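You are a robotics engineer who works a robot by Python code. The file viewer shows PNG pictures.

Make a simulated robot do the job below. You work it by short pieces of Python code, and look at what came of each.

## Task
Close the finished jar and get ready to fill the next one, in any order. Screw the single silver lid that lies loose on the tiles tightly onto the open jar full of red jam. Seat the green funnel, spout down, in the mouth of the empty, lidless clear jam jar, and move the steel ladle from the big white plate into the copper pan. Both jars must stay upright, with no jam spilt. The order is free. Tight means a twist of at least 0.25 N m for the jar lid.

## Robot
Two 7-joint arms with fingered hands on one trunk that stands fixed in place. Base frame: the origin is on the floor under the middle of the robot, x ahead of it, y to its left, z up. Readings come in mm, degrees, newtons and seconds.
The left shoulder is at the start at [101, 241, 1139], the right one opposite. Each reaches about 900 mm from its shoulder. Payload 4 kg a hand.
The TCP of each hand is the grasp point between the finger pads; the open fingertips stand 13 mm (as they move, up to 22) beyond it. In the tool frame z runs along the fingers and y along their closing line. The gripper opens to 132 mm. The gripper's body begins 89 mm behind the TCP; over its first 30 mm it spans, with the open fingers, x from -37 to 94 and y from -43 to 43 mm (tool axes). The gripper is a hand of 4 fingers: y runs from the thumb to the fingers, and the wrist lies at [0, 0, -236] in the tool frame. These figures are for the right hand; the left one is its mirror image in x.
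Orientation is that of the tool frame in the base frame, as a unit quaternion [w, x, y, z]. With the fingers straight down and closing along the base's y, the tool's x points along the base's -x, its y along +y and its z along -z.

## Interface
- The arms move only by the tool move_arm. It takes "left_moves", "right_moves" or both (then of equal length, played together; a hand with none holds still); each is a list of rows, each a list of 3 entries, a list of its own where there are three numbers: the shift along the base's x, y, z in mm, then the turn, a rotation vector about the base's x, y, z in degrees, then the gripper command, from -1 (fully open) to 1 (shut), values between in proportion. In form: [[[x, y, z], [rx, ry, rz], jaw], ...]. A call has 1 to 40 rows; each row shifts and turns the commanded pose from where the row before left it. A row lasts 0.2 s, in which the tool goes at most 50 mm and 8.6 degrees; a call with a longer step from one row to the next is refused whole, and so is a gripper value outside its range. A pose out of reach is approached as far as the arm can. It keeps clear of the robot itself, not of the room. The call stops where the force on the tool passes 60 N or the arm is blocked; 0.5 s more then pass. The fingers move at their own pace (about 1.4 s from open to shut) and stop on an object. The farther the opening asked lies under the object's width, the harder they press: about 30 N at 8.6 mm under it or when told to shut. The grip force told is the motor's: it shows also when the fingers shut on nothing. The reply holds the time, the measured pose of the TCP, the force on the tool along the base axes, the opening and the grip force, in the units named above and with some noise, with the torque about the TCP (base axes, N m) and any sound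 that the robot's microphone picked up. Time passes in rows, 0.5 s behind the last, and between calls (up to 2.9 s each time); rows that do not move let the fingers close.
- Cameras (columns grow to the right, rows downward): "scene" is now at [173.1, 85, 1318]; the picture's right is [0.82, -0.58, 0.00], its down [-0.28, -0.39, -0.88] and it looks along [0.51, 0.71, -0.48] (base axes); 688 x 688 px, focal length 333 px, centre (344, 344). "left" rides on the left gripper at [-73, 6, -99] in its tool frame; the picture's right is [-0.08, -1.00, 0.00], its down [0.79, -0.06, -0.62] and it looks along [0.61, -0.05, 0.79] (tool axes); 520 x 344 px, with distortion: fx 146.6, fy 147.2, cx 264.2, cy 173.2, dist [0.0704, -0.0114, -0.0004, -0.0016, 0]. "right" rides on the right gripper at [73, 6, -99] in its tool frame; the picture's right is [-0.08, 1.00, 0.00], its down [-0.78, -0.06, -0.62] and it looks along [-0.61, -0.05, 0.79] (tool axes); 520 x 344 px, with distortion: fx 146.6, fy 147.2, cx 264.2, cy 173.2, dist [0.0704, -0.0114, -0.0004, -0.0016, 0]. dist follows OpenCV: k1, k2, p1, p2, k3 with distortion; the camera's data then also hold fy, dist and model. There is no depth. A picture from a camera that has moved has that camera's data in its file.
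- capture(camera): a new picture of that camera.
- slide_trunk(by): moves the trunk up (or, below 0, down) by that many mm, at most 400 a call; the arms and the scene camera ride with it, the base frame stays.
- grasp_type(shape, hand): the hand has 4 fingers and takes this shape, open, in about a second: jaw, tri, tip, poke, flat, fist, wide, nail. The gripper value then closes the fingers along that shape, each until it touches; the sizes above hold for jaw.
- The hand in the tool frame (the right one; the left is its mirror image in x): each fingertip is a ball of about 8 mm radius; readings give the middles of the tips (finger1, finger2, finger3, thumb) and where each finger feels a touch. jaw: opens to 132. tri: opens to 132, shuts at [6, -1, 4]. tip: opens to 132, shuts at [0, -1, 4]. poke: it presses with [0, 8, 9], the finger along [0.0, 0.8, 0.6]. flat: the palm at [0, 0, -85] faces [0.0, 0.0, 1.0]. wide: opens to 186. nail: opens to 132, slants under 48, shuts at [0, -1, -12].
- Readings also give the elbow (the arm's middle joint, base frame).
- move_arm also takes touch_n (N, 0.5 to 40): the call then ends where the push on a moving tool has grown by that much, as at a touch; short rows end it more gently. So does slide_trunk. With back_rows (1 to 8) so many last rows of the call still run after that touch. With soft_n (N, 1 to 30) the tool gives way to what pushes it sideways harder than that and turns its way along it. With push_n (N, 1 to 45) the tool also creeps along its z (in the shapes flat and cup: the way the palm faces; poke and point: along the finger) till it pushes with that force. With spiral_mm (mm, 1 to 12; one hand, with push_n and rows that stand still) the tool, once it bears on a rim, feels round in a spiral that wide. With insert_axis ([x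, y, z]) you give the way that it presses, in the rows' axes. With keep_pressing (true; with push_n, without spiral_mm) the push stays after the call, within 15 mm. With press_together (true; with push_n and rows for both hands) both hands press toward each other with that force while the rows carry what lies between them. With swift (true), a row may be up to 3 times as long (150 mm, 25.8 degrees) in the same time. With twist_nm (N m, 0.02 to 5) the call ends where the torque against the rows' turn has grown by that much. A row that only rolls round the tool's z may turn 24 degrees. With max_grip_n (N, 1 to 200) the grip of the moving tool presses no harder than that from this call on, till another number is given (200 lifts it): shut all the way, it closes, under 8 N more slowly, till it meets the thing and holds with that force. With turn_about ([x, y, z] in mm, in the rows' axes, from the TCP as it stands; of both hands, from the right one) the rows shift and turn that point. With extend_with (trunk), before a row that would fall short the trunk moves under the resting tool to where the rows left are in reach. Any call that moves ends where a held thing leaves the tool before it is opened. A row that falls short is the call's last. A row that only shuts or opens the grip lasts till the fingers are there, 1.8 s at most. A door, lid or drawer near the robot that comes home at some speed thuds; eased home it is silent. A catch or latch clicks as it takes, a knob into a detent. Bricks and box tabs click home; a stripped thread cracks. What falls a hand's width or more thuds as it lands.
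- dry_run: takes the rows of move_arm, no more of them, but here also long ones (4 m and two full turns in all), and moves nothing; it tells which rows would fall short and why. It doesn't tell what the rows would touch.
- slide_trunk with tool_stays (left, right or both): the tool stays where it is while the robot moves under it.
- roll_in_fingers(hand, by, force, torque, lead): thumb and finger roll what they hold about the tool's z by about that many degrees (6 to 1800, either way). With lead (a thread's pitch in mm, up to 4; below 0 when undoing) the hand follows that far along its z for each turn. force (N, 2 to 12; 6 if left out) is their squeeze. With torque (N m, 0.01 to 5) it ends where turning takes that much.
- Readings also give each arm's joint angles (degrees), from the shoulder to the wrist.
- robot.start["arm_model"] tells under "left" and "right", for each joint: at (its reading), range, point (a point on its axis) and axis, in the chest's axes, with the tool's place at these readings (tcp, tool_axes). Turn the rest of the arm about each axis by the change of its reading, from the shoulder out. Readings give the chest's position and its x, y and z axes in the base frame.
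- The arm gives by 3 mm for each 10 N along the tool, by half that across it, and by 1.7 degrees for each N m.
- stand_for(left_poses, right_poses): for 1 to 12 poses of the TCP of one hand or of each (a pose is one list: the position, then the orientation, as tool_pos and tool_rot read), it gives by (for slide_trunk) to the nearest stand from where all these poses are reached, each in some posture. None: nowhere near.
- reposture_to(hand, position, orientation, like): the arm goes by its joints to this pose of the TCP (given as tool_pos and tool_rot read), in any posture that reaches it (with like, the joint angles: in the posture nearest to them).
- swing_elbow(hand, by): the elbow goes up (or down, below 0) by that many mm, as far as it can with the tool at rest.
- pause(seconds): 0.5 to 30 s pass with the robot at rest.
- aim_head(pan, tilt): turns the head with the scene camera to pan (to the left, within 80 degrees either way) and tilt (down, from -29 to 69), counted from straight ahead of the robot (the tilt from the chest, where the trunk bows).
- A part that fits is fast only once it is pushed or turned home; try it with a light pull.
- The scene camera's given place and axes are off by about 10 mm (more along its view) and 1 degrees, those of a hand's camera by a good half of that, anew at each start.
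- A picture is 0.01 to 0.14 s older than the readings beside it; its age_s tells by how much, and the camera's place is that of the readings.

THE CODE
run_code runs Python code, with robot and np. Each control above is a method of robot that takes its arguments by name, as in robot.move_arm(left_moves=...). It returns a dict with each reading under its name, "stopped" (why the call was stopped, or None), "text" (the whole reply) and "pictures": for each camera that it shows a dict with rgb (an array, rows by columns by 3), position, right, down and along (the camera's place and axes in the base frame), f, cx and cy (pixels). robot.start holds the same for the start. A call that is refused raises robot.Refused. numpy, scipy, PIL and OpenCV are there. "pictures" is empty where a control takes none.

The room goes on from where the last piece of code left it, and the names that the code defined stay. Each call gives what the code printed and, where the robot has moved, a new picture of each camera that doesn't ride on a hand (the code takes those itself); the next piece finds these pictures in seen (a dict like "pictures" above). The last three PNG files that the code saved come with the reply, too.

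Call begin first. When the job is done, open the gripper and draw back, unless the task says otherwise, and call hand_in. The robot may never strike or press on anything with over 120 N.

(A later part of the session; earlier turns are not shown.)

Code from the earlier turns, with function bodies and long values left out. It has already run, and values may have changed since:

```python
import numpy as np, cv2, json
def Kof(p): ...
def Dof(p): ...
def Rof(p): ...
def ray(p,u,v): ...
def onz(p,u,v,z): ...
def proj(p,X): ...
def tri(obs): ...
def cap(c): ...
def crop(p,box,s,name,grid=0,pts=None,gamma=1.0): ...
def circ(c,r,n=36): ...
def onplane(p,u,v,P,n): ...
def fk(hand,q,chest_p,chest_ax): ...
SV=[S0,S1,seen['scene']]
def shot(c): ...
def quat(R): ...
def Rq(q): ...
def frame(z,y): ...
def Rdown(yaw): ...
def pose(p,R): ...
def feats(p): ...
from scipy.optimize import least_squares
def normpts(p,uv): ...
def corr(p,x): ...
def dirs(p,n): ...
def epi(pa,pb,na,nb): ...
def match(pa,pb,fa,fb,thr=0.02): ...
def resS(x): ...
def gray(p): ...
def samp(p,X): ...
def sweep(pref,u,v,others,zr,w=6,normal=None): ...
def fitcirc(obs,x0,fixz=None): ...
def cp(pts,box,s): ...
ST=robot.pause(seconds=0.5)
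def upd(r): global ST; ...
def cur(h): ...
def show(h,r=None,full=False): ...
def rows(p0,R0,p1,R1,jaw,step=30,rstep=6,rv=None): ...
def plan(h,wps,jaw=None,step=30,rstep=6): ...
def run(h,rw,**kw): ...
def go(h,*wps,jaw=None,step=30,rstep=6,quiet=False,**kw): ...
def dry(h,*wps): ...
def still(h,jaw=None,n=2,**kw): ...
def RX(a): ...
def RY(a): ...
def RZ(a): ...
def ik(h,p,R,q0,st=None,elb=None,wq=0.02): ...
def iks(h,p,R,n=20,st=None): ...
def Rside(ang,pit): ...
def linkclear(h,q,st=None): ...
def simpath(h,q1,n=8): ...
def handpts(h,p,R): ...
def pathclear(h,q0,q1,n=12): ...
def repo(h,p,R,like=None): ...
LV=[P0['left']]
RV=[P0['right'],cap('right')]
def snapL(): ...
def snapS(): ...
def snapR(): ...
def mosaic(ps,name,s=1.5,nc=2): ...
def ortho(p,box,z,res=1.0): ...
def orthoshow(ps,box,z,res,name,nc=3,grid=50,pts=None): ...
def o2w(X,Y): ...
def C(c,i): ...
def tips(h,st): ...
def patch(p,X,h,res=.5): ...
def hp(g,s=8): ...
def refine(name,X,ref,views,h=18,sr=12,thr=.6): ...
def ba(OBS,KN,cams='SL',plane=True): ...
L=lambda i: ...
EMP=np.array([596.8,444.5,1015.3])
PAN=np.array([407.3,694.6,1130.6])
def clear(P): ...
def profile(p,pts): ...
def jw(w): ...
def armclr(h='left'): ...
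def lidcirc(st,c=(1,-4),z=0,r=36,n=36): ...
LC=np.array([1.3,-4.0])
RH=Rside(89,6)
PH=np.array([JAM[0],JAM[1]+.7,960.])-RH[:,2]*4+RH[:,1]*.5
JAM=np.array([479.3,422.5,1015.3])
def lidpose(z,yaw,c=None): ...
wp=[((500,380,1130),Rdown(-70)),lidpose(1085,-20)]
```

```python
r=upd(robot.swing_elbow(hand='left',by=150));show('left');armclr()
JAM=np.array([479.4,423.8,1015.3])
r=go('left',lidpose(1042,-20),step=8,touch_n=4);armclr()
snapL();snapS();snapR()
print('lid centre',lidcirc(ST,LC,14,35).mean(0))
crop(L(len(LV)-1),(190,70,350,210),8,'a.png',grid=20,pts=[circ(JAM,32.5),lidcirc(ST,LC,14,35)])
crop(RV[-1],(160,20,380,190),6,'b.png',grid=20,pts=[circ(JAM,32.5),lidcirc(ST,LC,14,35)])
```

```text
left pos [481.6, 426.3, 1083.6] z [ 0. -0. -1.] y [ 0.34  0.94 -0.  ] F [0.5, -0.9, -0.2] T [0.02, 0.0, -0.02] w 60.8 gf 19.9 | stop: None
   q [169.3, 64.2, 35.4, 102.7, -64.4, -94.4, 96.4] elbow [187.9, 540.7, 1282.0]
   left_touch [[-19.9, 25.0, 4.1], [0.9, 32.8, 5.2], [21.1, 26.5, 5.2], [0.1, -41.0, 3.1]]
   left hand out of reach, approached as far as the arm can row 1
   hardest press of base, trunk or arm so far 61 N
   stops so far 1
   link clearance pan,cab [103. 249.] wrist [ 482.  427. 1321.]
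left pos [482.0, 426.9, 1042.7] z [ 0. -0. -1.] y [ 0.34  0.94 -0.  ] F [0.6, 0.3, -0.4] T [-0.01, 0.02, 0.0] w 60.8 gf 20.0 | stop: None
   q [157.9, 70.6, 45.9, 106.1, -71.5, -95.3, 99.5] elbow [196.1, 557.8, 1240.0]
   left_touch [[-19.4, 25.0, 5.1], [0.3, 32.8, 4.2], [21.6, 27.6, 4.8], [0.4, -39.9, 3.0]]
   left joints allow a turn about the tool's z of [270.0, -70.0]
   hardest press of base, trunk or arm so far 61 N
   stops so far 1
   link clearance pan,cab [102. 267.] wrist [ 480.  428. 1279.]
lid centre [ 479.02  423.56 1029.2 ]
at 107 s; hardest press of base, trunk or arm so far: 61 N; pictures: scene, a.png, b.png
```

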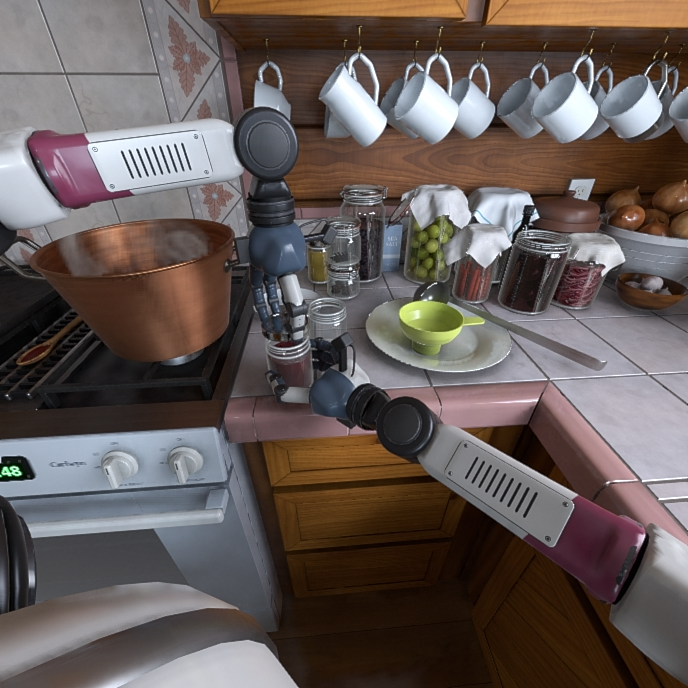

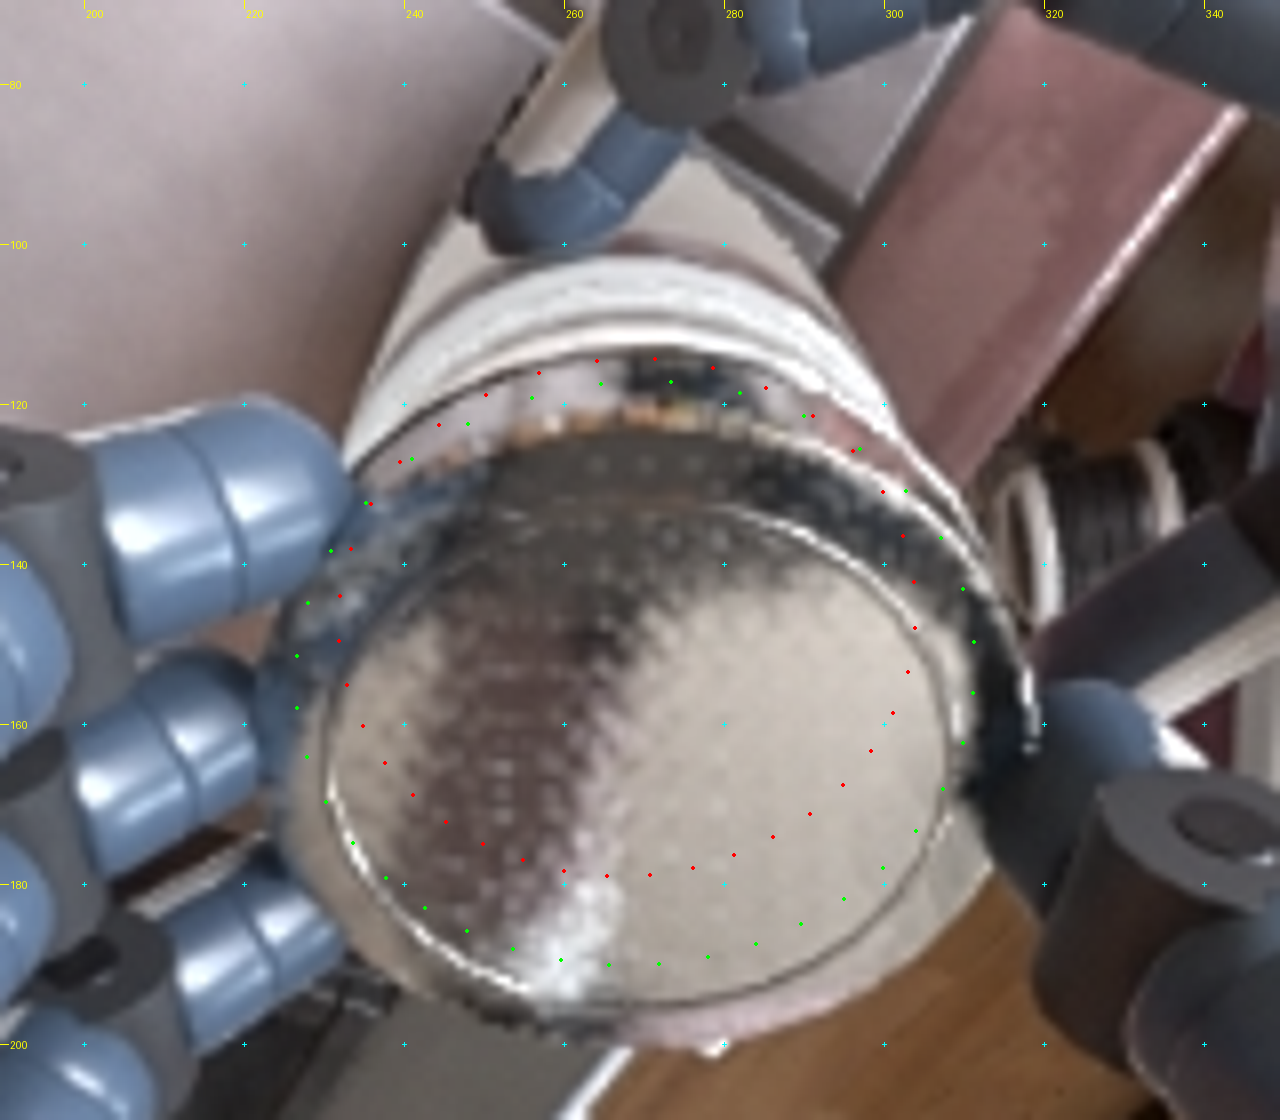

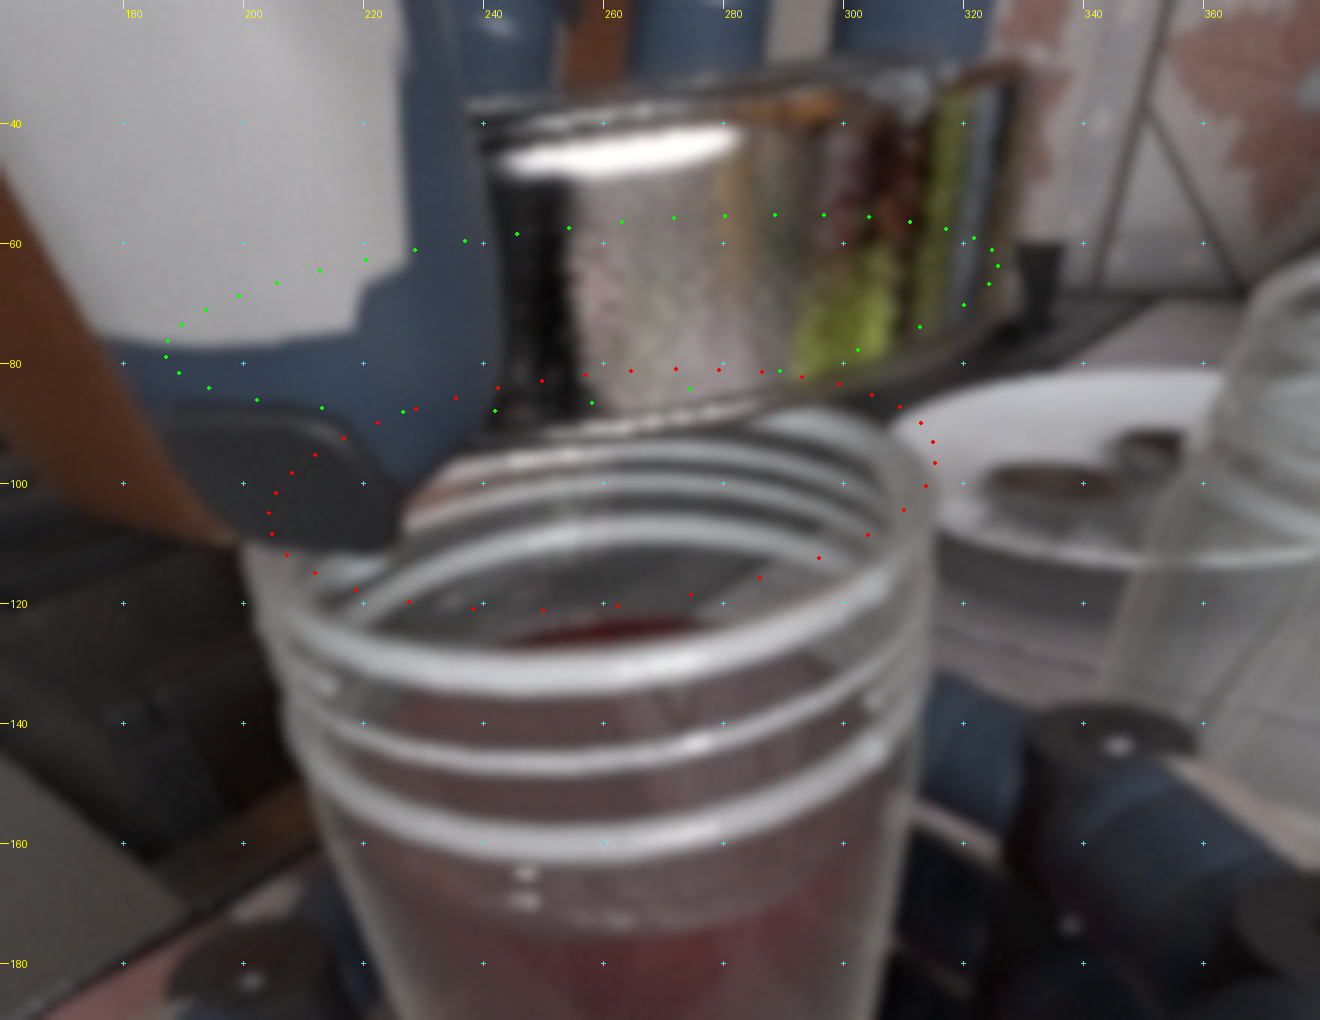

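```python
for p in LV[3:]:
    st=p['st'];R=Rq(st['left_tool_rot']);print((p['position']-st['left_tool_pos'])@R,(p['along']@R).round(3),(p['right']@R).round(3))
for i in range(5):
    r=robot.capture(camera='left');p=r['pictures']['left'];print(p['position'],p['along'].round(3),r.get('left_tool_pos'),r.get('left_tool_rot'))
for i in range(4):
    r=robot.pause(seconds=.5);print(r['left_tool_pos'],r['left_tool_rot'],r['right_tool_pos'])
```

```text
[-73.84   5.79 -98.53] [ 0.61 -0.05  0.79] [-0.08 -1.    0.  ]
[-73.78   7.41 -98.24] [ 0.62 -0.05  0.79] [-0.08 -1.   -0.  ]
[-73.17   5.18 -98.94] [ 0.62 -0.05  0.79] [-0.07 -1.   -0.  ]
[-72.85   4.88 -98.47] [ 0.61 -0.05  0.79] [-0.08 -1.   -0.  ]
[-73.73   4.78 -98.57] [ 0.62 -0.05  0.79] [-0.08 -1.    0.  ]
[-72.79   5.85 -99.83] [ 0.61 -0.05  0.79] [-0.08 -1.   -0.  ]
[-73.57   5.88 -99.21] [ 0.61 -0.05  0.79] [-0.08 -1.    0.  ]
[-72.5    5.58 -98.91] [ 0.61 -0.05  0.79] [-0.08 -1.   -0.  ]
[-71.2    6.1  -98.08] [ 0.61 -0.05  0.79] [-0.07 -1.   -0.  ]
[-71.63   6.12 -97.94] [ 0.61 -0.05  0.79] [-0.08 -1.    0.  ]
[-74.2    6.1  -98.54] [ 0.61 -0.05  0.79] [-0.08 -1.    0.  ]
[ 553.2  407.3 1141.9] [-0.59  0.17 -0.79] None None
[ 553.2  407.3 1141.9] [-0.59  0.17 -0.79] None None
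[ 553.2  407.3 1141.9] [-0.59  0.17 -0.79] None None
[ 553.2  407.3 1141.9] [-0.59  0.17 -0.79] None None
[ 553.2  407.3 1141.9] [-0.59  0.17 -0.79] None None
[481.4, 426.8, 1042.4] [0.001, 0.175, 0.985, -0.001] [478.4, 417.5, 960.5]
[481.4, 426.8, 1042.4] [0.001, 0.175, 0.985, -0.001] [478.4, 417.5, 960.5]
[481.4, 426.8, 1042.4] [0.001, 0.175, 0.985, -0.001] [478.4, 417.5, 960.5]
[481.4, 426.8, 1042.4] [0.001, 0.175, 0.985, -0.001] [478.4, 417.5, 960.5]
at 109 s; hardest press of base, trunk or arm so far: 61 N; pictures: scene
```

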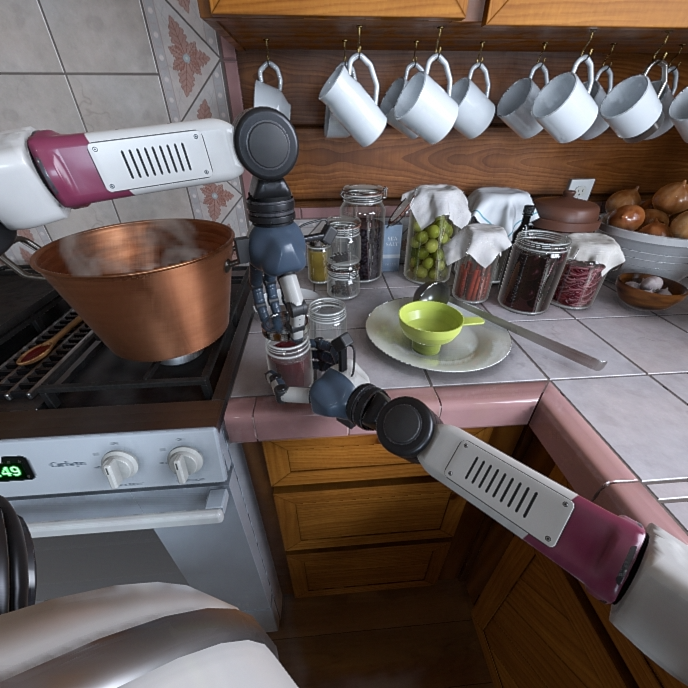

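```python
def fclr():
    P,R=fk('left',ST['left_joint angles'],ST['chest position'],ST['chest axes'])
    pts=[P[a]+(P[b]-P[a])*t for a,b in [(1,3),(3,5)] for t in np.linspace(0,1,12)]
    d=[np.hypot(max(0,np.hypot(*(x[:2]-PAN[:2]))-157),max(0,x[2]-1133)) for x in pts];print('   arm axis to pan',round(min(d)),'elbow',P[3].round(0))
r=upd(robot.swing_elbow(hand='left',by=60));show('left');fclr()
r=run('left',[[[0,0,-2],[0,0,0],1.0]]*14,touch_n=3);show('left');show('right');fclr()
snapL();snapR();show('left')
crop(RV[-1],(160,20,380,190),6,'b.png',grid=20)
```

```text
left pos [481.9, 426.4, 1041.9] z [ 0. -0. -1.] y [0.34 0.94 0.  ] F [-1.4, -0.5, -0.5] T [0.05, -0.03, -0.02] w 60.8 gf 20.2 | stop: None
   q [170.0, 64.7, 28.9, 106.2, -66.1, -88.0, 96.7] elbow [183.5, 546.6, 1276.3]
   left_touch [[-19.8, 24.7, 4.8], [1.0, 31.9, 4.3], [21.0, 27.8, 5.3], [0.2, -40.2, 3.7]]
   left hand out of reach, approached as far as the arm can row 1
   hardest press of base, trunk or arm so far 61 N
   stops so far 1
   arm axis to pan 158 elbow [ 185.  545. 1277.]
left pos [483.2, 427.5, 1020.5] z [ 0.    0.01 -1.  ] y [0.34 0.94 0.01] F [0.6, 1.1, 0.7] T [0.24, -0.03, 0.0] w 61.0 gf 19.7 | stop: stopped in row 14 (left hand): the force on the tool changed by as much as was asked; the commanded pose now lies on the row's line, as far along as the tool got
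   q [156.4, 71.3, 44.4, 107.7, -73.4, -92.8, 100.1] elbow [195.3, 557.7, 1230.7]
   left_touch [[-19.7, 24.5, 5.1], [0.8, 31.5, 4.7], [21.3, 26.8, 5.4], [-0.2, -40.8, 2.8]]
   left joints allow a turn about the tool's z of [270.0, -70.0]
   hardest press of base, trunk or arm so far 61 N
   stops so far 1
   stopped in row 14 (left hand) the force on the tool changed by as much as was asked; the commanded pose now lies on the row's line, as far along as the tool got
right pos [478.4, 417.2, 960.6] z [ 0.06  0.99 -0.11] y [ 1.   -0.06 -0.  ] F [0.6, -0.7, 0.0] T [0.01, 0.04, 0.02] w 63.0 gf 21.9 | stop: stopped in row 14 (left hand): the force on the tool changed by as much as was asked; the commanded pose now lies on the row's line, as far along as the tool got
   q [80.2, -14.0, 88.2, 69.0, -59.7, -3.1, 39.1] elbow [404.3, -129.5, 1016.3]
   right_touch [[23.5, 34.1, 5.2], [0.4, 34.2, 5.1], [-22.7, 34.7, 5.5], [-0.4, -34.9, 4.2]]
   left joints allow a turn about the tool's z of [270.0, -70.0]
   hardest press of base, trunk or arm so far 61 N
   stops so far 1
   stopped in row 14 (left hand) the force on the tool changed by as much as was asked; the commanded pose now lies on the row's line, as far along as the tool got
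   arm axis to pan 122 elbow [ 193.  559. 1232.]
left pos [483.2, 427.5, 1020.5] z [ 0.  0. -1.] y [0.34 0.94 0.  ] F [0.7, 1.1, 0.3] T [0.23, -0.06, -0.02] w 61.0 gf 19.4 | stop: None
   q [156.4, 71.3, 44.4, 107.6, -73.4, -92.8, 100.1] elbow [195.3, 557.7, 1230.7]
   left_mean force [-0.04, 0.84, 0.96]
   left_touch [[-19.5, 24.8, 4.5], [0.6, 32.2, 3.4], [20.8, 27.5, 5.4], [-0.1, -40.7, 3.2]]
   hardest press of base, trunk or arm so far 61 N
   stops so far 1
at 114 s; hardest press of base, trunk or arm so far: 61 N; pictures: scene, b.png
```

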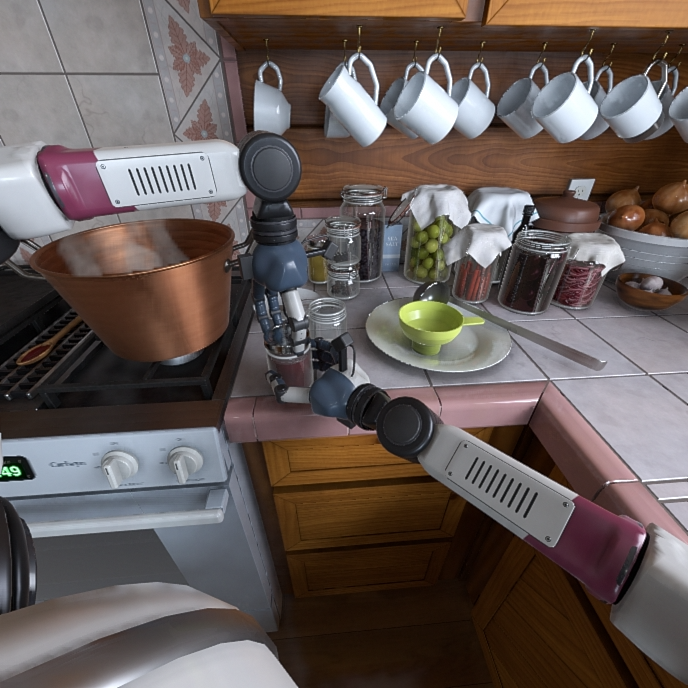

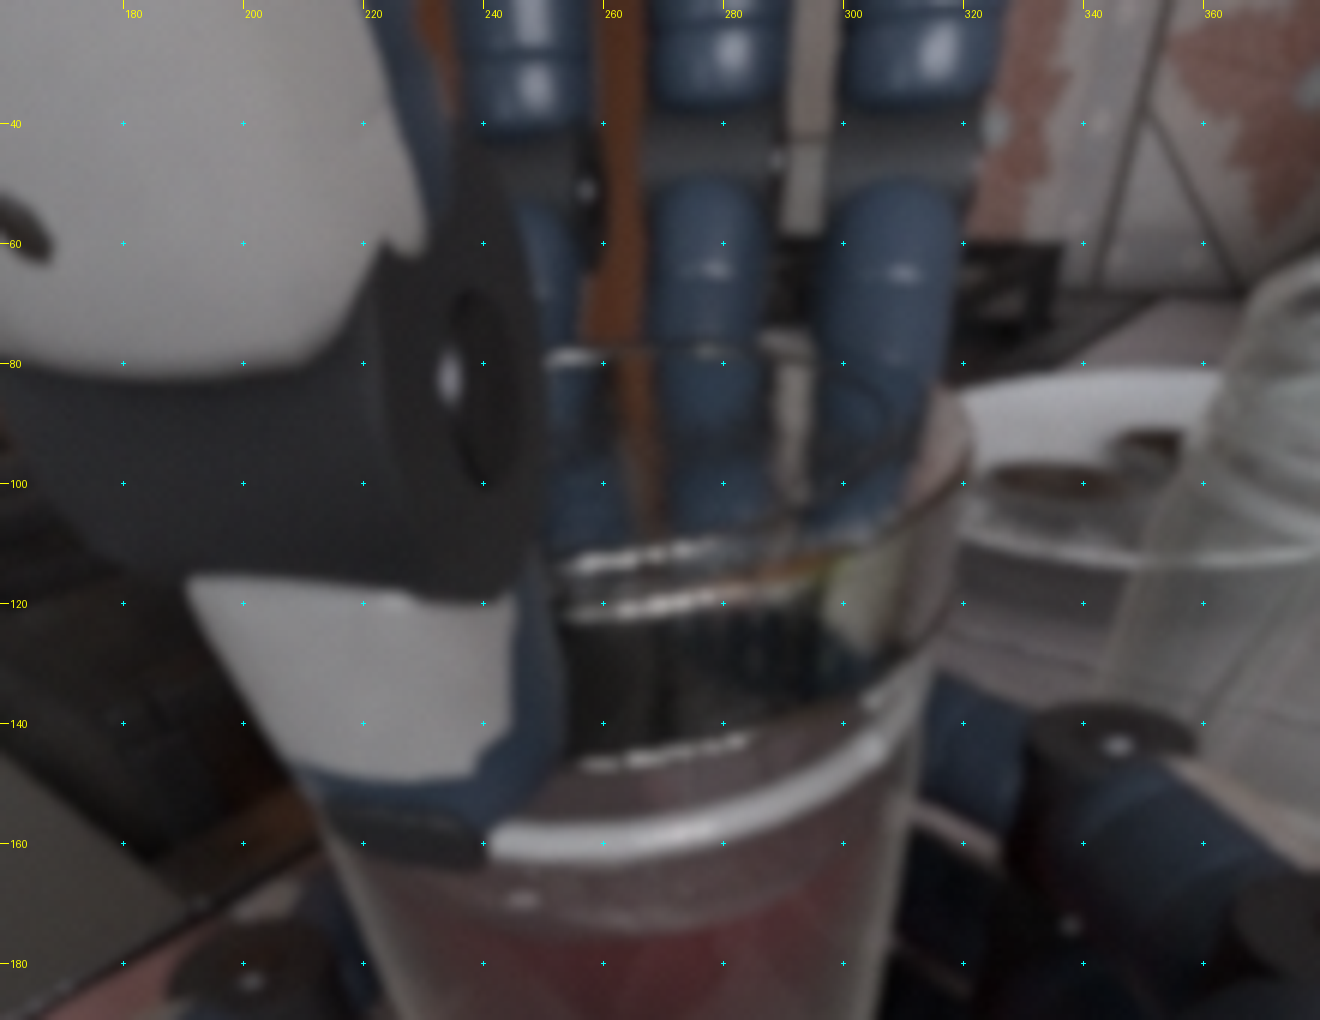

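```python
def yawof(h='left'):
    y=cur(h)[1][:,1];return np.degrees(np.arctan2(y[1],y[0]))-90
def brief():
    s=ST;print('yaw %.1f'%yawof(),'pos',s['left_tool_pos'],'F',s['left_contact_force'],'T',s['left_torque'],'w',s['left_grip_width'],'| R F',s['right_contact_force'],'T',s['right_torque'],'|',s.get('stopped'),{k:v for k,v in s.items() if 'sound' in k or 'heard' in k or 'lean' in k or 'reach' in k})
def screw(deg,rate=5,tw=.45,push=4):
    R=cur('left')[1];ab=(R[:,:2]@LC).tolist();n=int(round(deg/rate))
    kw=dict(turn_about=[ab[0],ab[1],0.],twist_nm=tw)
    if push: kw['push_n']=push
    r=run('left',[[[0,0,0],[0,0,-rate],1.0]]*n,**kw);brief();return r
r=screw(40);print(r['text']);fclr()
```

```text
yaw -60.0 pos [483.6, 425.0, 1018.8] F [0.7, 0.9, 2.2] T [0.15, -0.2, 0.06] w 61.0 | R F [-0.1, -0.7, 0.8] T [-0.01, 0.04, -0.04] | None {}
t: 116.0
left_tool_pos: [483.6, 425.0, 1018.8]
left_tool_rot: [-0.001, 0.5, 0.866, 0.003]
left_contact_force: [0.7, 0.9, 2.2]
left_torque: [0.15, -0.2, 0.06]
left_grip_width: 61.0
left_finger_force: 20.0
left_shape: jaw
left_fingertips: [[-22.8, 30.0, 5.1], [0.0, 36.9, 5.3], [22.8, 31.7, 4.3], [0.3, -45.9, 2.7]]
left_touch: [[-20.1, 25.3, 5.6], [1.3, 31.5, 4.2], [20.5, 26.4, 5.1], [-0.8, -41.0, 2.5]]
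left_joint angles: [155.5, 70.9, 45.2, 107.5, -73.3, -92.6, 60.4]
left_elbow: [199.1, 558.1, 1237.4]
right_tool_pos: [478.3, 417.2, 960.6]
right_tool_rot: [-0.458, 0.543, 0.509, 0.486]
right_contact_force: [-0.1, -0.7, 0.8]
right_torque: [-0.01, 0.04, -0.04]
right_grip_width: 63.0
right_finger_force: 21.4
right_shape: jaw
right_fingertips: [[23.0, 39.8, 5.1], [0.1, 39.6, 5.7], [-23.0, 40.1, 5.3], [1.0, -41.1, 3.0]]
right_touch: [[22.4, 34.0, 5.4], [-0.7, 33.8, 5.3], [-22.5, 35.0, 5.2], [0.4, -35.3, 4.0]]
right_joint angles: [80.2, -14.0, 88.1, 69.0, -59.7, -3.0, 39.2]
right_elbow: [406.3, -130.6, 1020.7]
left joints allow a turn about the tool's z of: [230.0, -110.0]
trunk travel left (down, up): [-153.0, 198.0]
chest position: [80.9, -0.4, 1142.1]
chest axes: [[0.9801, 0.0, -0.1985], [0.0, 1.0, 0.0002], [0.1985, -0.0002, 0.9801]]
head pan, tilt: [39.9, 32.9]
hardest press of base, trunk or arm so far: 61 N
stops so far: 1
   arm axis to pan 122 elbow [ 196.  558. 1233.]
at 116 s; hardest press of base, trunk or arm so far: 61 N; pictures: scene
```

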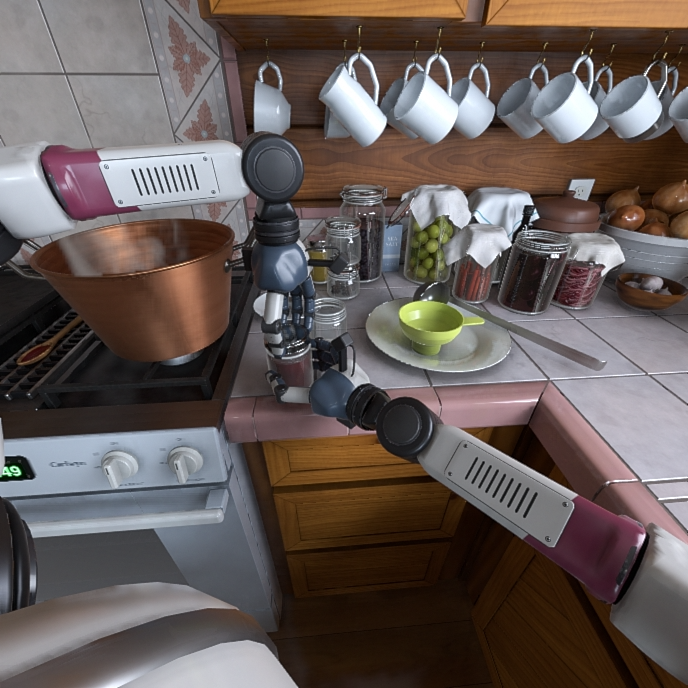

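```python
for k in range(4):
    r=screw(40)
    if r['stopped'] or abs(ST['left_torque'][2])>.25: break
fclr();snapR();crop(RV[-1],(100,0,420,220),4,'b.png',grid=20)
```

```text
yaw -99.7 pos [482.4, 421.4, 1019.5] F [-0.3, -0.2, 4.9] T [0.0, -0.28, 0.03] w 61.0 | R F [-0.2, -0.8, 0.5] T [0.0, 0.05, -0.07] | None {}
yaw -139.9 pos [481.5, 419.0, 1018.2] F [-1.5, -0.1, 3.3] T [-0.12, -0.17, 0.04] w 61.0 | R F [-0.1, -0.4, 0.5] T [-0.01, -0.01, -0.08] | None {}
yaw -179.8 pos [477.7, 420.2, 1016.9] F [0.0, 1.2, 3.3] T [-0.13, -0.03, 0.04] w 61.0 | R F [0.2, -0.1, -0.1] T [0.02, -0.03, -0.07] | None {}
yaw -219.6 pos [475.7, 421.5, 1017.9] F [-1.5, -0.4, 2.0] T [-0.12, 0.1, 0.03] w 61.0 | R F [0.7, -0.4, 0.4] T [-0.01, -0.06, -0.09] | None {}
   arm axis to pan 116 elbow [ 191.  563. 1222.]
at 124 s; hardest press of base, trunk or arm so far: 61 N; pictures: scene, b.png
```

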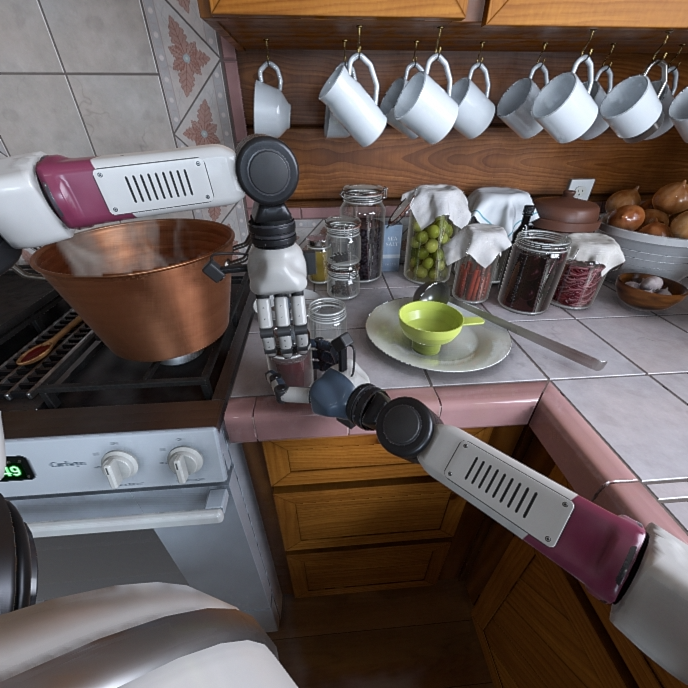

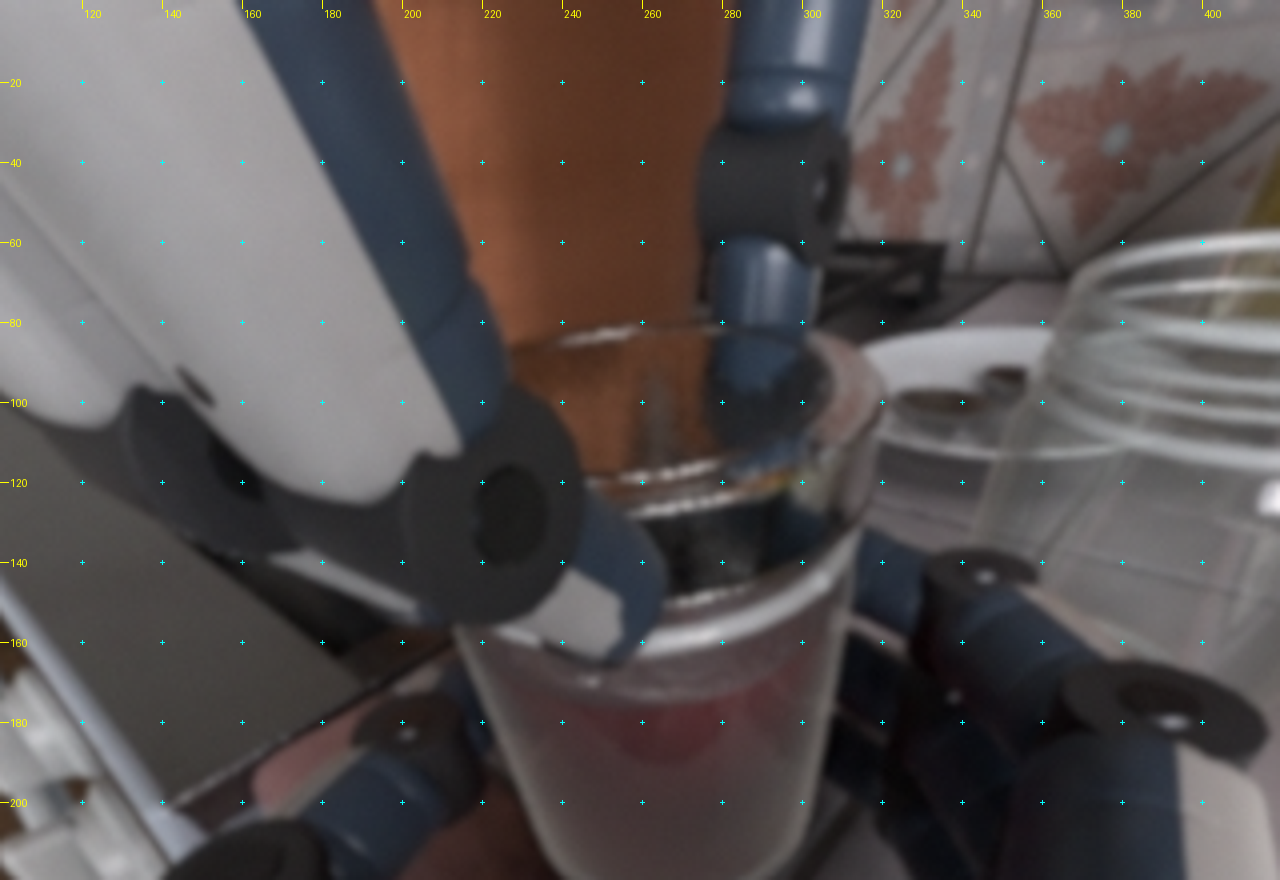

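```python
pz,Rz_=cur('left');lc=pz+Rz_[:,:2]@LC;print('lid centre',lc)
still('left',jw(88),2);brief()
JAM=np.array([479.7,423.3,1015.3])
r=go('left',(cur('left')[0]+[0,0,35],None),step=10,touch_n=5)
r=go('left',lidpose(1053,-130),lidpose(1053,-40),rstep=8);fclr()
snapL();snapR()
crop(L(len(LV)-1),(190,70,350,210),8,'a.png',grid=20,pts=[circ([*JAM[:2],1017.5],36),tips('left',ST)])
crop(RV[-1],(160,20,380,190),6,'b.png',grid=20)
```

```text
lid centre [ 479.25  423.75 1017.9 ]
yaw -219.6 pos [476.9, 423.0, 1016.2] F [1.0, -0.2, -0.5] T [0.0, 0.02, 0.01] w 84.5 | R F [0.7, -0.4, 0.3] T [0.02, 0.02, -0.01] | None {}
left pos [475.3, 421.4, 1051.6] z [ 0.01 -0.   -1.  ] y [-0.64 -0.77 -0.  ] F [0.2, 0.3, 0.3] T [0.03, -0.01, 0.01] w 84.5 gf 0.1 | stop: None
   q [156.8, 71.7, 49.7, 107.6, -71.6, -97.6, -98.3] elbow [191.4, 556.9, 1234.0]
   left joints allow a turn about the tool's z of [70.0, -270.0]
   hardest press of base, trunk or arm so far 61 N
   stops so far 1
left pos [484.3, 425.9, 1052.0] z [ 0. -0. -1.] y [0.65 0.76 0.  ] F [-0.3, 0.1, 0.2] T [0.06, 0.01, -0.01] w 84.5 gf 0.0 | stop: None
   q [157.4, 69.6, 46.8, 104.9, -70.7, -95.9, 79.1] elbow [195.1, 553.1, 1244.6]
   left joints allow a turn about the tool's z of [250.0, -90.0]
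   hardest press of base, trunk or arm so far 61 N
   stops so far 1
   arm axis to pan 138 elbow [ 195.  556. 1245.]
at 133 s; hardest press of base, trunk or arm so far: 61 N; pictures: scene, a.png, b.png
```

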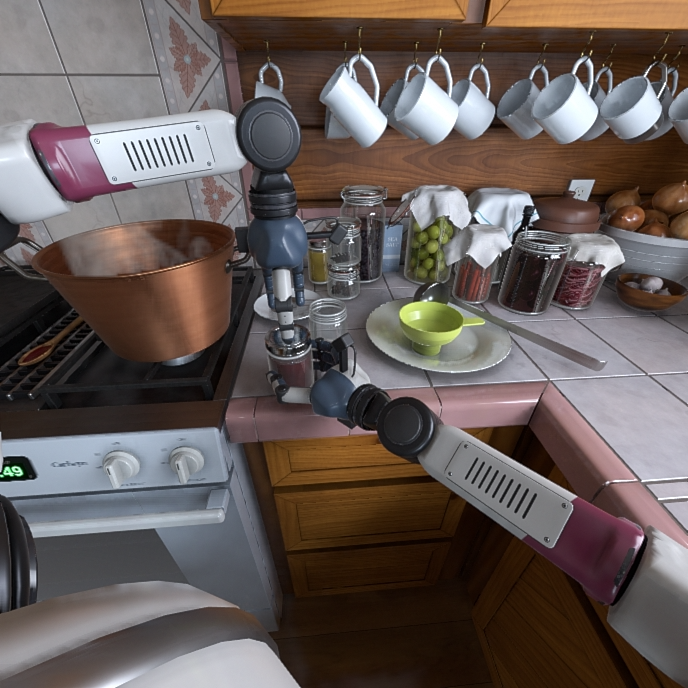

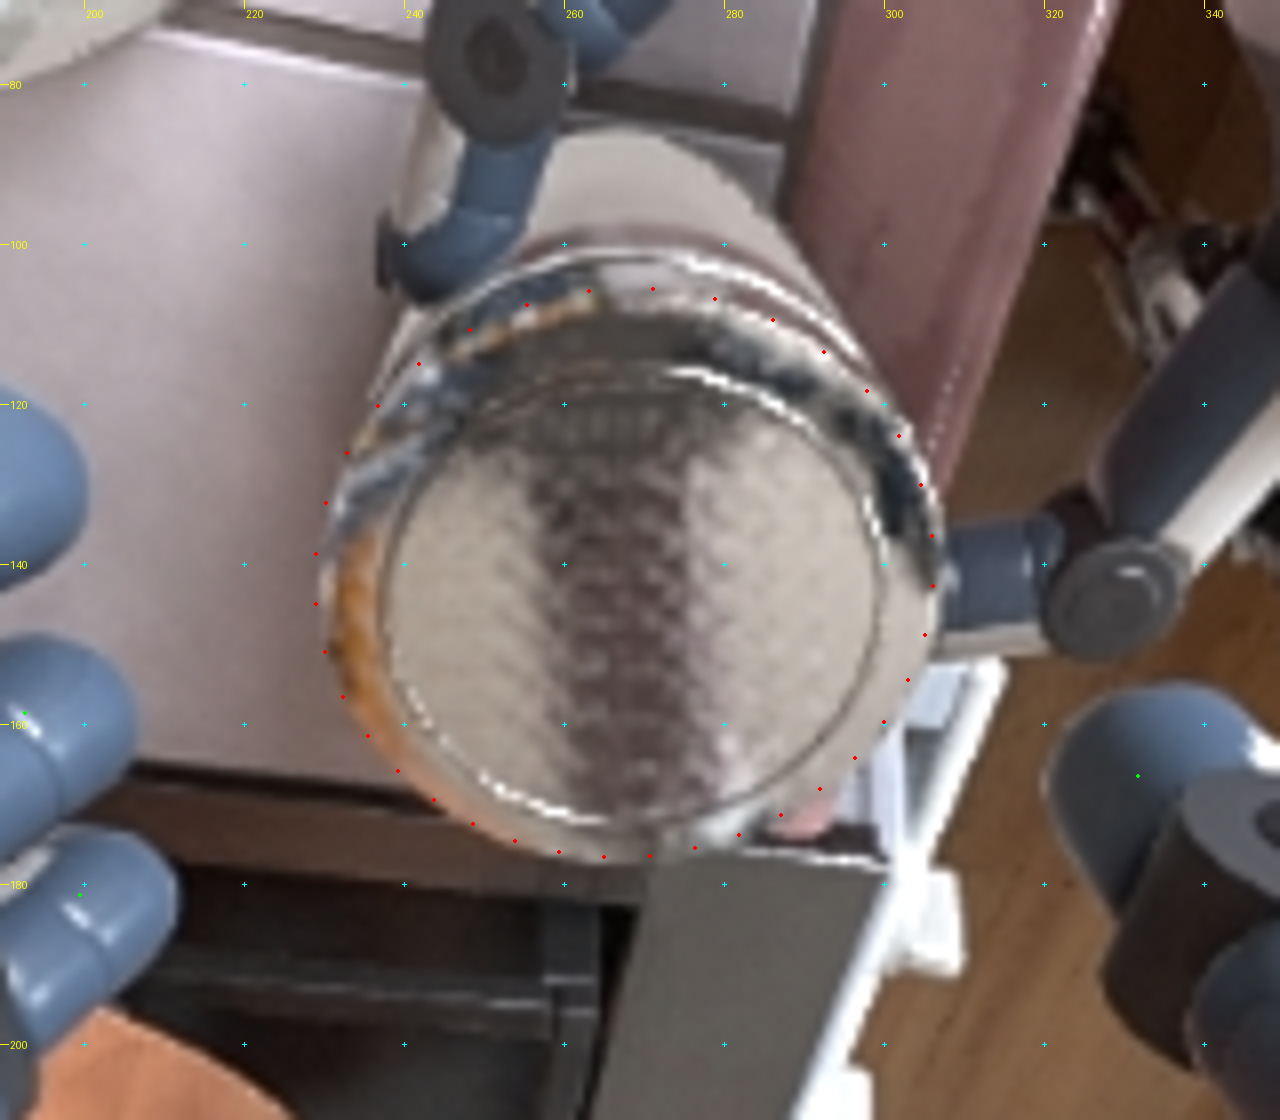

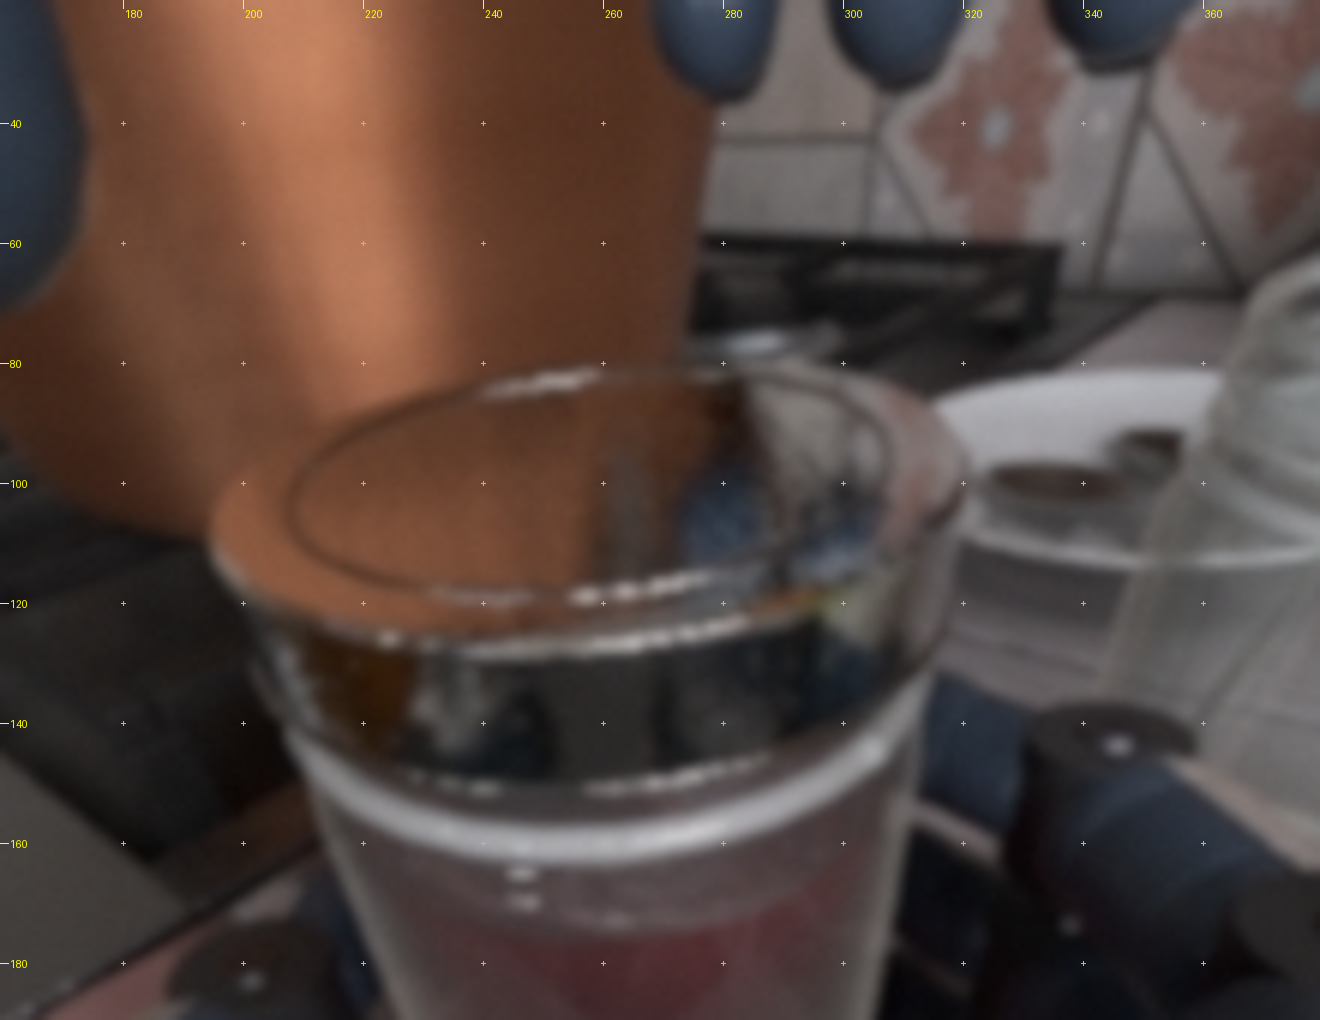

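```python
r=go('left',lidpose(1017,-40),step=6,touch_n=4)
still('left',1.0,3,max_grip_n=26);upd(robot.pause(seconds=1));show('left',full=True);brief()
t=np.array([x for x in ST['left_touch'] if x is not None])
s=least_squares(lambda c:np.linalg.norm(t[:,:2]-c,axis=1)-36.2,[0,-4]);print(s.x,s.fun);LC=s.x
for k in range(4):
    r=screw(40,rate=4,tw=.4)
    if r['stopped'] or abs(ST['left_torque'][2])>.25: break
fclr();print(r['text'])
```

```text
left pos [483.2, 425.0, 1017.5] z [ 0. -0. -1.] y [ 0.64  0.77 -0.  ] F [0.4, 0.0, -0.2] T [0.01, 0.0, 0.0] w 84.5 gf 0.0 | stop: None
   q [155.3, 71.1, 44.5, 107.5, -73.3, -91.9, 80.2] elbow [194.7, 560.8, 1230.8]
   left joints allow a turn about the tool's z of [250.0, -90.0]
   hardest press of base, trunk or arm so far 61 N
   stops so far 1
left pos [483.2, 425.0, 1017.3] z [ 0. -0. -1.] y [ 0.64  0.77 -0.  ] F [-0.8, -0.9, -0.2] T [0.06, -0.03, 0.01] w 60.8 gf 26.0 | stop: None
   q [155.4, 71.2, 44.5, 107.6, -73.4, -91.8, 80.3] elbow [192.9, 559.4, 1235.4]
   left_mean force [-0.08, -0.11, 0.07]
   left_fingertips [[-22.8, 30.6, 4.2], [-0.8, 38.4, 5.4], [22.9, 31.4, 5.5], [0.1, -45.6, 2.9]]
   left_touch [[-19.9, 24.9, 4.6], [-0.1, 31.8, 5.6], [21.1, 26.7, 5.1], [-0.4, -40.2, 2.6]]
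   hardest press of base, trunk or arm so far 61 N
   stops so far 1
yaw -39.9 pos [483.2, 425.0, 1017.3] F [-0.8, -0.9, -0.2] T [0.06, -0.03, 0.01] w 60.8 | R F [0.0, -0.5, 0.0] T [0.01, -0.03, 0.03] | None {}
[ 1.93 -4.12] [ 0.11 -0.22  0.1  -0.05]
yaw -79.9 pos [484.3, 422.8, 1015.0] F [-0.2, -0.7, 2.7] T [0.03, -0.11, 0.05] w 60.9 | R F [0.0, 0.2, -0.8] T [-0.01, -0.05, -0.04] | None {}
yaw -113.1 pos [482.7, 420.8, 1016.2] F [1.3, 0.8, 1.0] T [-0.01, -0.04, 0.14] w 60.8 | R F [-1.8, -0.2, 0.7] T [-0.01, 0.01, -0.13] | stopped in row 10 (left hand): the torque grew by the amount asked; the commanded pose is now the measured one {}
   arm axis to pan 120 elbow [ 195.  560. 1231.]
t: 144.6
left_tool_pos: [482.7, 420.8, 1016.2]
left_tool_rot: [0.002, 0.834, 0.551, 0.002]
left_contact_force: [1.3, 0.8, 1.0]
left_torque: [-0.01, -0.04, 0.14]
left_grip_width: 60.8
left_finger_force: 25.9
left_shape: jaw
left_fingertips: [[-22.8, 30.6, 4.2], [-0.3, 37.0, 5.7], [22.9, 31.4, 5.5], [0.1, -45.6, 2.9]]
left_touch: [[-20.8, 25.7, 4.5], [0.4, 32.2, 5.3], [20.9, 27.1, 5.1], [-0.7, -40.1, 1.4]]
left_joint angles: [154.4, 71.4, 45.7, 108.5, -73.8, -91.8, 8.0]
left_elbow: [194.1, 559.3, 1229.2]
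right_tool_pos: [481.7, 417.5, 960.4]
right_tool_rot: [-0.455, 0.546, 0.504, 0.491]
right_contact_force: [-1.8, -0.2, 0.7]
right_torque: [-0.01, 0.01, -0.13]
right_grip_width: 62.9
right_finger_force: 22.0
right_shape: jaw
right_fingertips: [[23.0, 39.8, 5.1], [-0.1, 38.6, 5.6], [-23.0, 40.1, 5.3], [0.9, -42.0, 3.6]]
right_touch: [[22.7, 32.5, 4.9], [0.1, 34.0, 4.8], [-22.6, 33.4, 4.7], [-0.3, -35.3, 3.6]]
right_joint angles: [80.8, -14.2, 86.6, 69.1, -58.8, -1.1, 39.7]
right_elbow: [404.7, -127.5, 1026.6]
left joints allow a turn about the tool's z of: [180.0, -160.0]
trunk travel left (down, up): [-155.0, 196.0]
chest position: [80.5, 0.2, 1143.5]
chest axes: [[0.9809, 0.0, -0.1945], [0.0, 1.0, 0.0002], [0.1945, -0.0002, 0.9809]]
head pan, tilt: [39.9, 32.9]
hardest press of base, trunk or arm so far: 61 N
stops so far: 1
stopped in row 10 (left hand): the torque grew by the amount asked; the commanded pose is now the measured one
at 145 s; hardest press of base, trunk or arm so far: 61 N; pictures: scene
```

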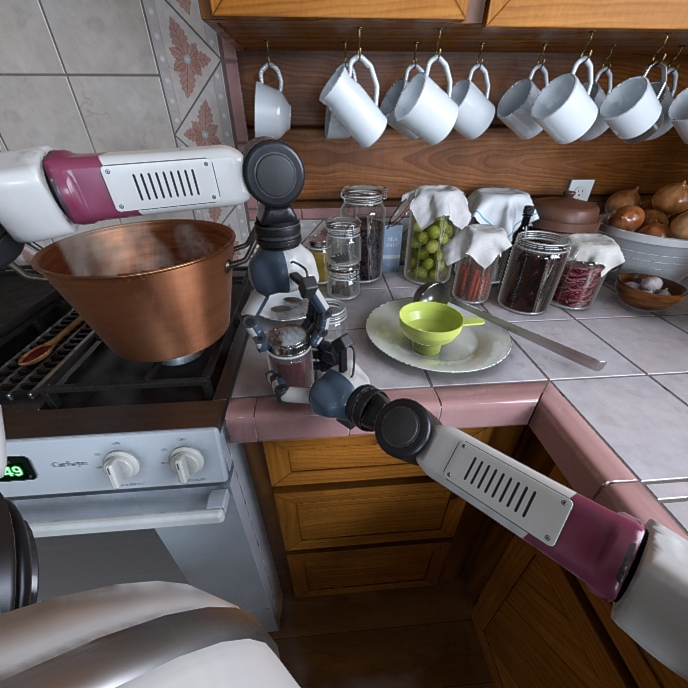

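```python
for k in range(8):
    R=cur('left')[1];ab=(R[:,:2]@LC).tolist()
    r=run('left',[[[0,0,0],[0,0,-1.0],1.0]],turn_about=[ab[0],ab[1],0.]);brief()
    T=[]
    for j in range(2):
        upd(robot.pause(seconds=.5));T.append((ST['left_torque'][2],ST['right_torque'][2]))
    print('   steady',T,[l for l in r['text'].split('\n') if 'sound' in l or 'heard' in l])
    if np.mean([t[0] for t in T])>.42: break
```

```text
yaw -113.8 pos [482.7, 420.9, 1016.3] F [1.2, 0.0, -0.5] T [-0.02, -0.04, 0.31] w 60.8 | R F [-1.1, 0.1, 2.0] T [-0.02, 0.0, -0.24] | None {}
   steady [(0.25, -0.23), (0.23, -0.21)] []
yaw -114.6 pos [482.9, 420.9, 1016.3] F [0.5, -0.5, 1.3] T [-0.06, -0.04, 0.41] w 60.8 | R F [-1.7, 0.0, 1.6] T [0.04, 0.02, -0.4] | None {}
   steady [(0.41, -0.37), (0.35, -0.38)] []
yaw -115.2 pos [483.2, 420.9, 1016.2] F [2.6, -0.2, 0.5] T [0.0, -0.02, 0.5] w 60.8 | R F [-2.5, -0.6, 2.6] T [-0.04, -0.01, -0.49] | None {}
   steady [(0.44, -0.43), (0.38, -0.4)] []
yaw -116.4 pos [483.5, 421.0, 1015.8] F [2.4, 0.9, 1.6] T [-0.01, -0.06, 0.61] w 60.4 | R F [-1.8, -0.1, 2.8] T [-0.02, 0.0, -0.56] | None {}
   steady [(0.58, -0.48), (0.6, -0.52)] []
at 150 s; hardest press of base, trunk or arm so far: 61 N; pictures: scene
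```

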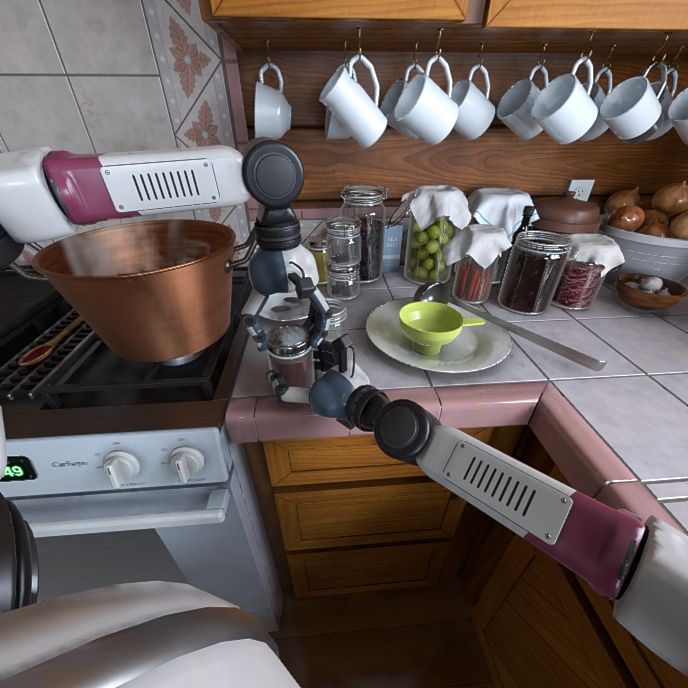

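```python
still('left',jw(90),2);brief()
r=go('left',(cur('left')[0]+[0,0,45],None),step=10,touch_n=5)
r=go('left',((520,360,1150),Rdown(-110)),step=20);fclr()
snapR();snapS();show('right',full=True)
crop(RV[-1],(160,20,380,240),5,'b.png',grid=20)
```

```text
yaw -117.3 pos [483.4, 421.0, 1015.0] F [0.7, 0.6, 0.4] T [0.02, 0.01, 0.0] w 89.0 | R F [0.0, 0.4, 1.0] T [-0.05, 0.03, -0.03] | None {}
left pos [482.5, 419.5, 1059.5] z [ 0.01 -0.   -1.  ] y [ 0.89 -0.46  0.01] F [0.4, 0.1, 0.7] T [-0.02, 0.01, -0.03] w 89.0 gf 0.0 | stop: None
   q [158.2, 69.5, 47.4, 105.6, -70.2, -96.3, 2.9] elbow [194.4, 554.1, 1247.9]
   left joints allow a turn about the tool's z of [170.0, -170.0]
   hardest press of base, trunk or arm so far 61 N
   stops so far 1
left pos [519.9, 360.3, 1150.1] z [-0.  0. -1.] y [ 0.94 -0.34 -0.  ] F [0.0, -0.8, 0.0] T [0.0, 0.0, 0.02] w 89.0 gf 0.0 | stop: None
   q [156.6, 52.6, 53.0, 92.1, -59.0, -99.7, 11.4] elbow [243.3, 500.2, 1315.9]
   left joints allow a turn about the tool's z of [190.0, -170.0]
   hardest press of base, trunk or arm so far 61 N
   stops so far 1
   arm axis to pan 210 elbow [ 242.  499. 1319.]
right pos [479.5, 416.7, 961.2] z [ 0.07  0.99 -0.11] y [ 1.   -0.07 -0.  ] F [1.0, -0.2, 0.4] T [0.01, 0.01, 0.0] w 62.8 gf 21.9 | stop: None
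   q [79.5, -14.2, 87.8, 68.6, -59.4, -2.4, 38.8] elbow [400.2, -126.2, 1023.2]
   right_fingertips [[22.2, 38.5, 4.4], [-0.1, 38.6, 5.6], [-23.3, 39.8, 6.0], [-0.1, -40.6, 3.4]]
   right_touch [[23.2, 32.7, 4.8], [-0.8, 34.5, 5.2], [-23.3, 35.1, 4.9], [-0.8, -35.2, 3.8]]
   left joints allow a turn about the tool's z of [190.0, -170.0]
   hardest press of base, trunk or arm so far 61 N
   stops so far 1
at 155 s; hardest press of base, trunk or arm so far: 61 N; pictures: scene, b.png
```

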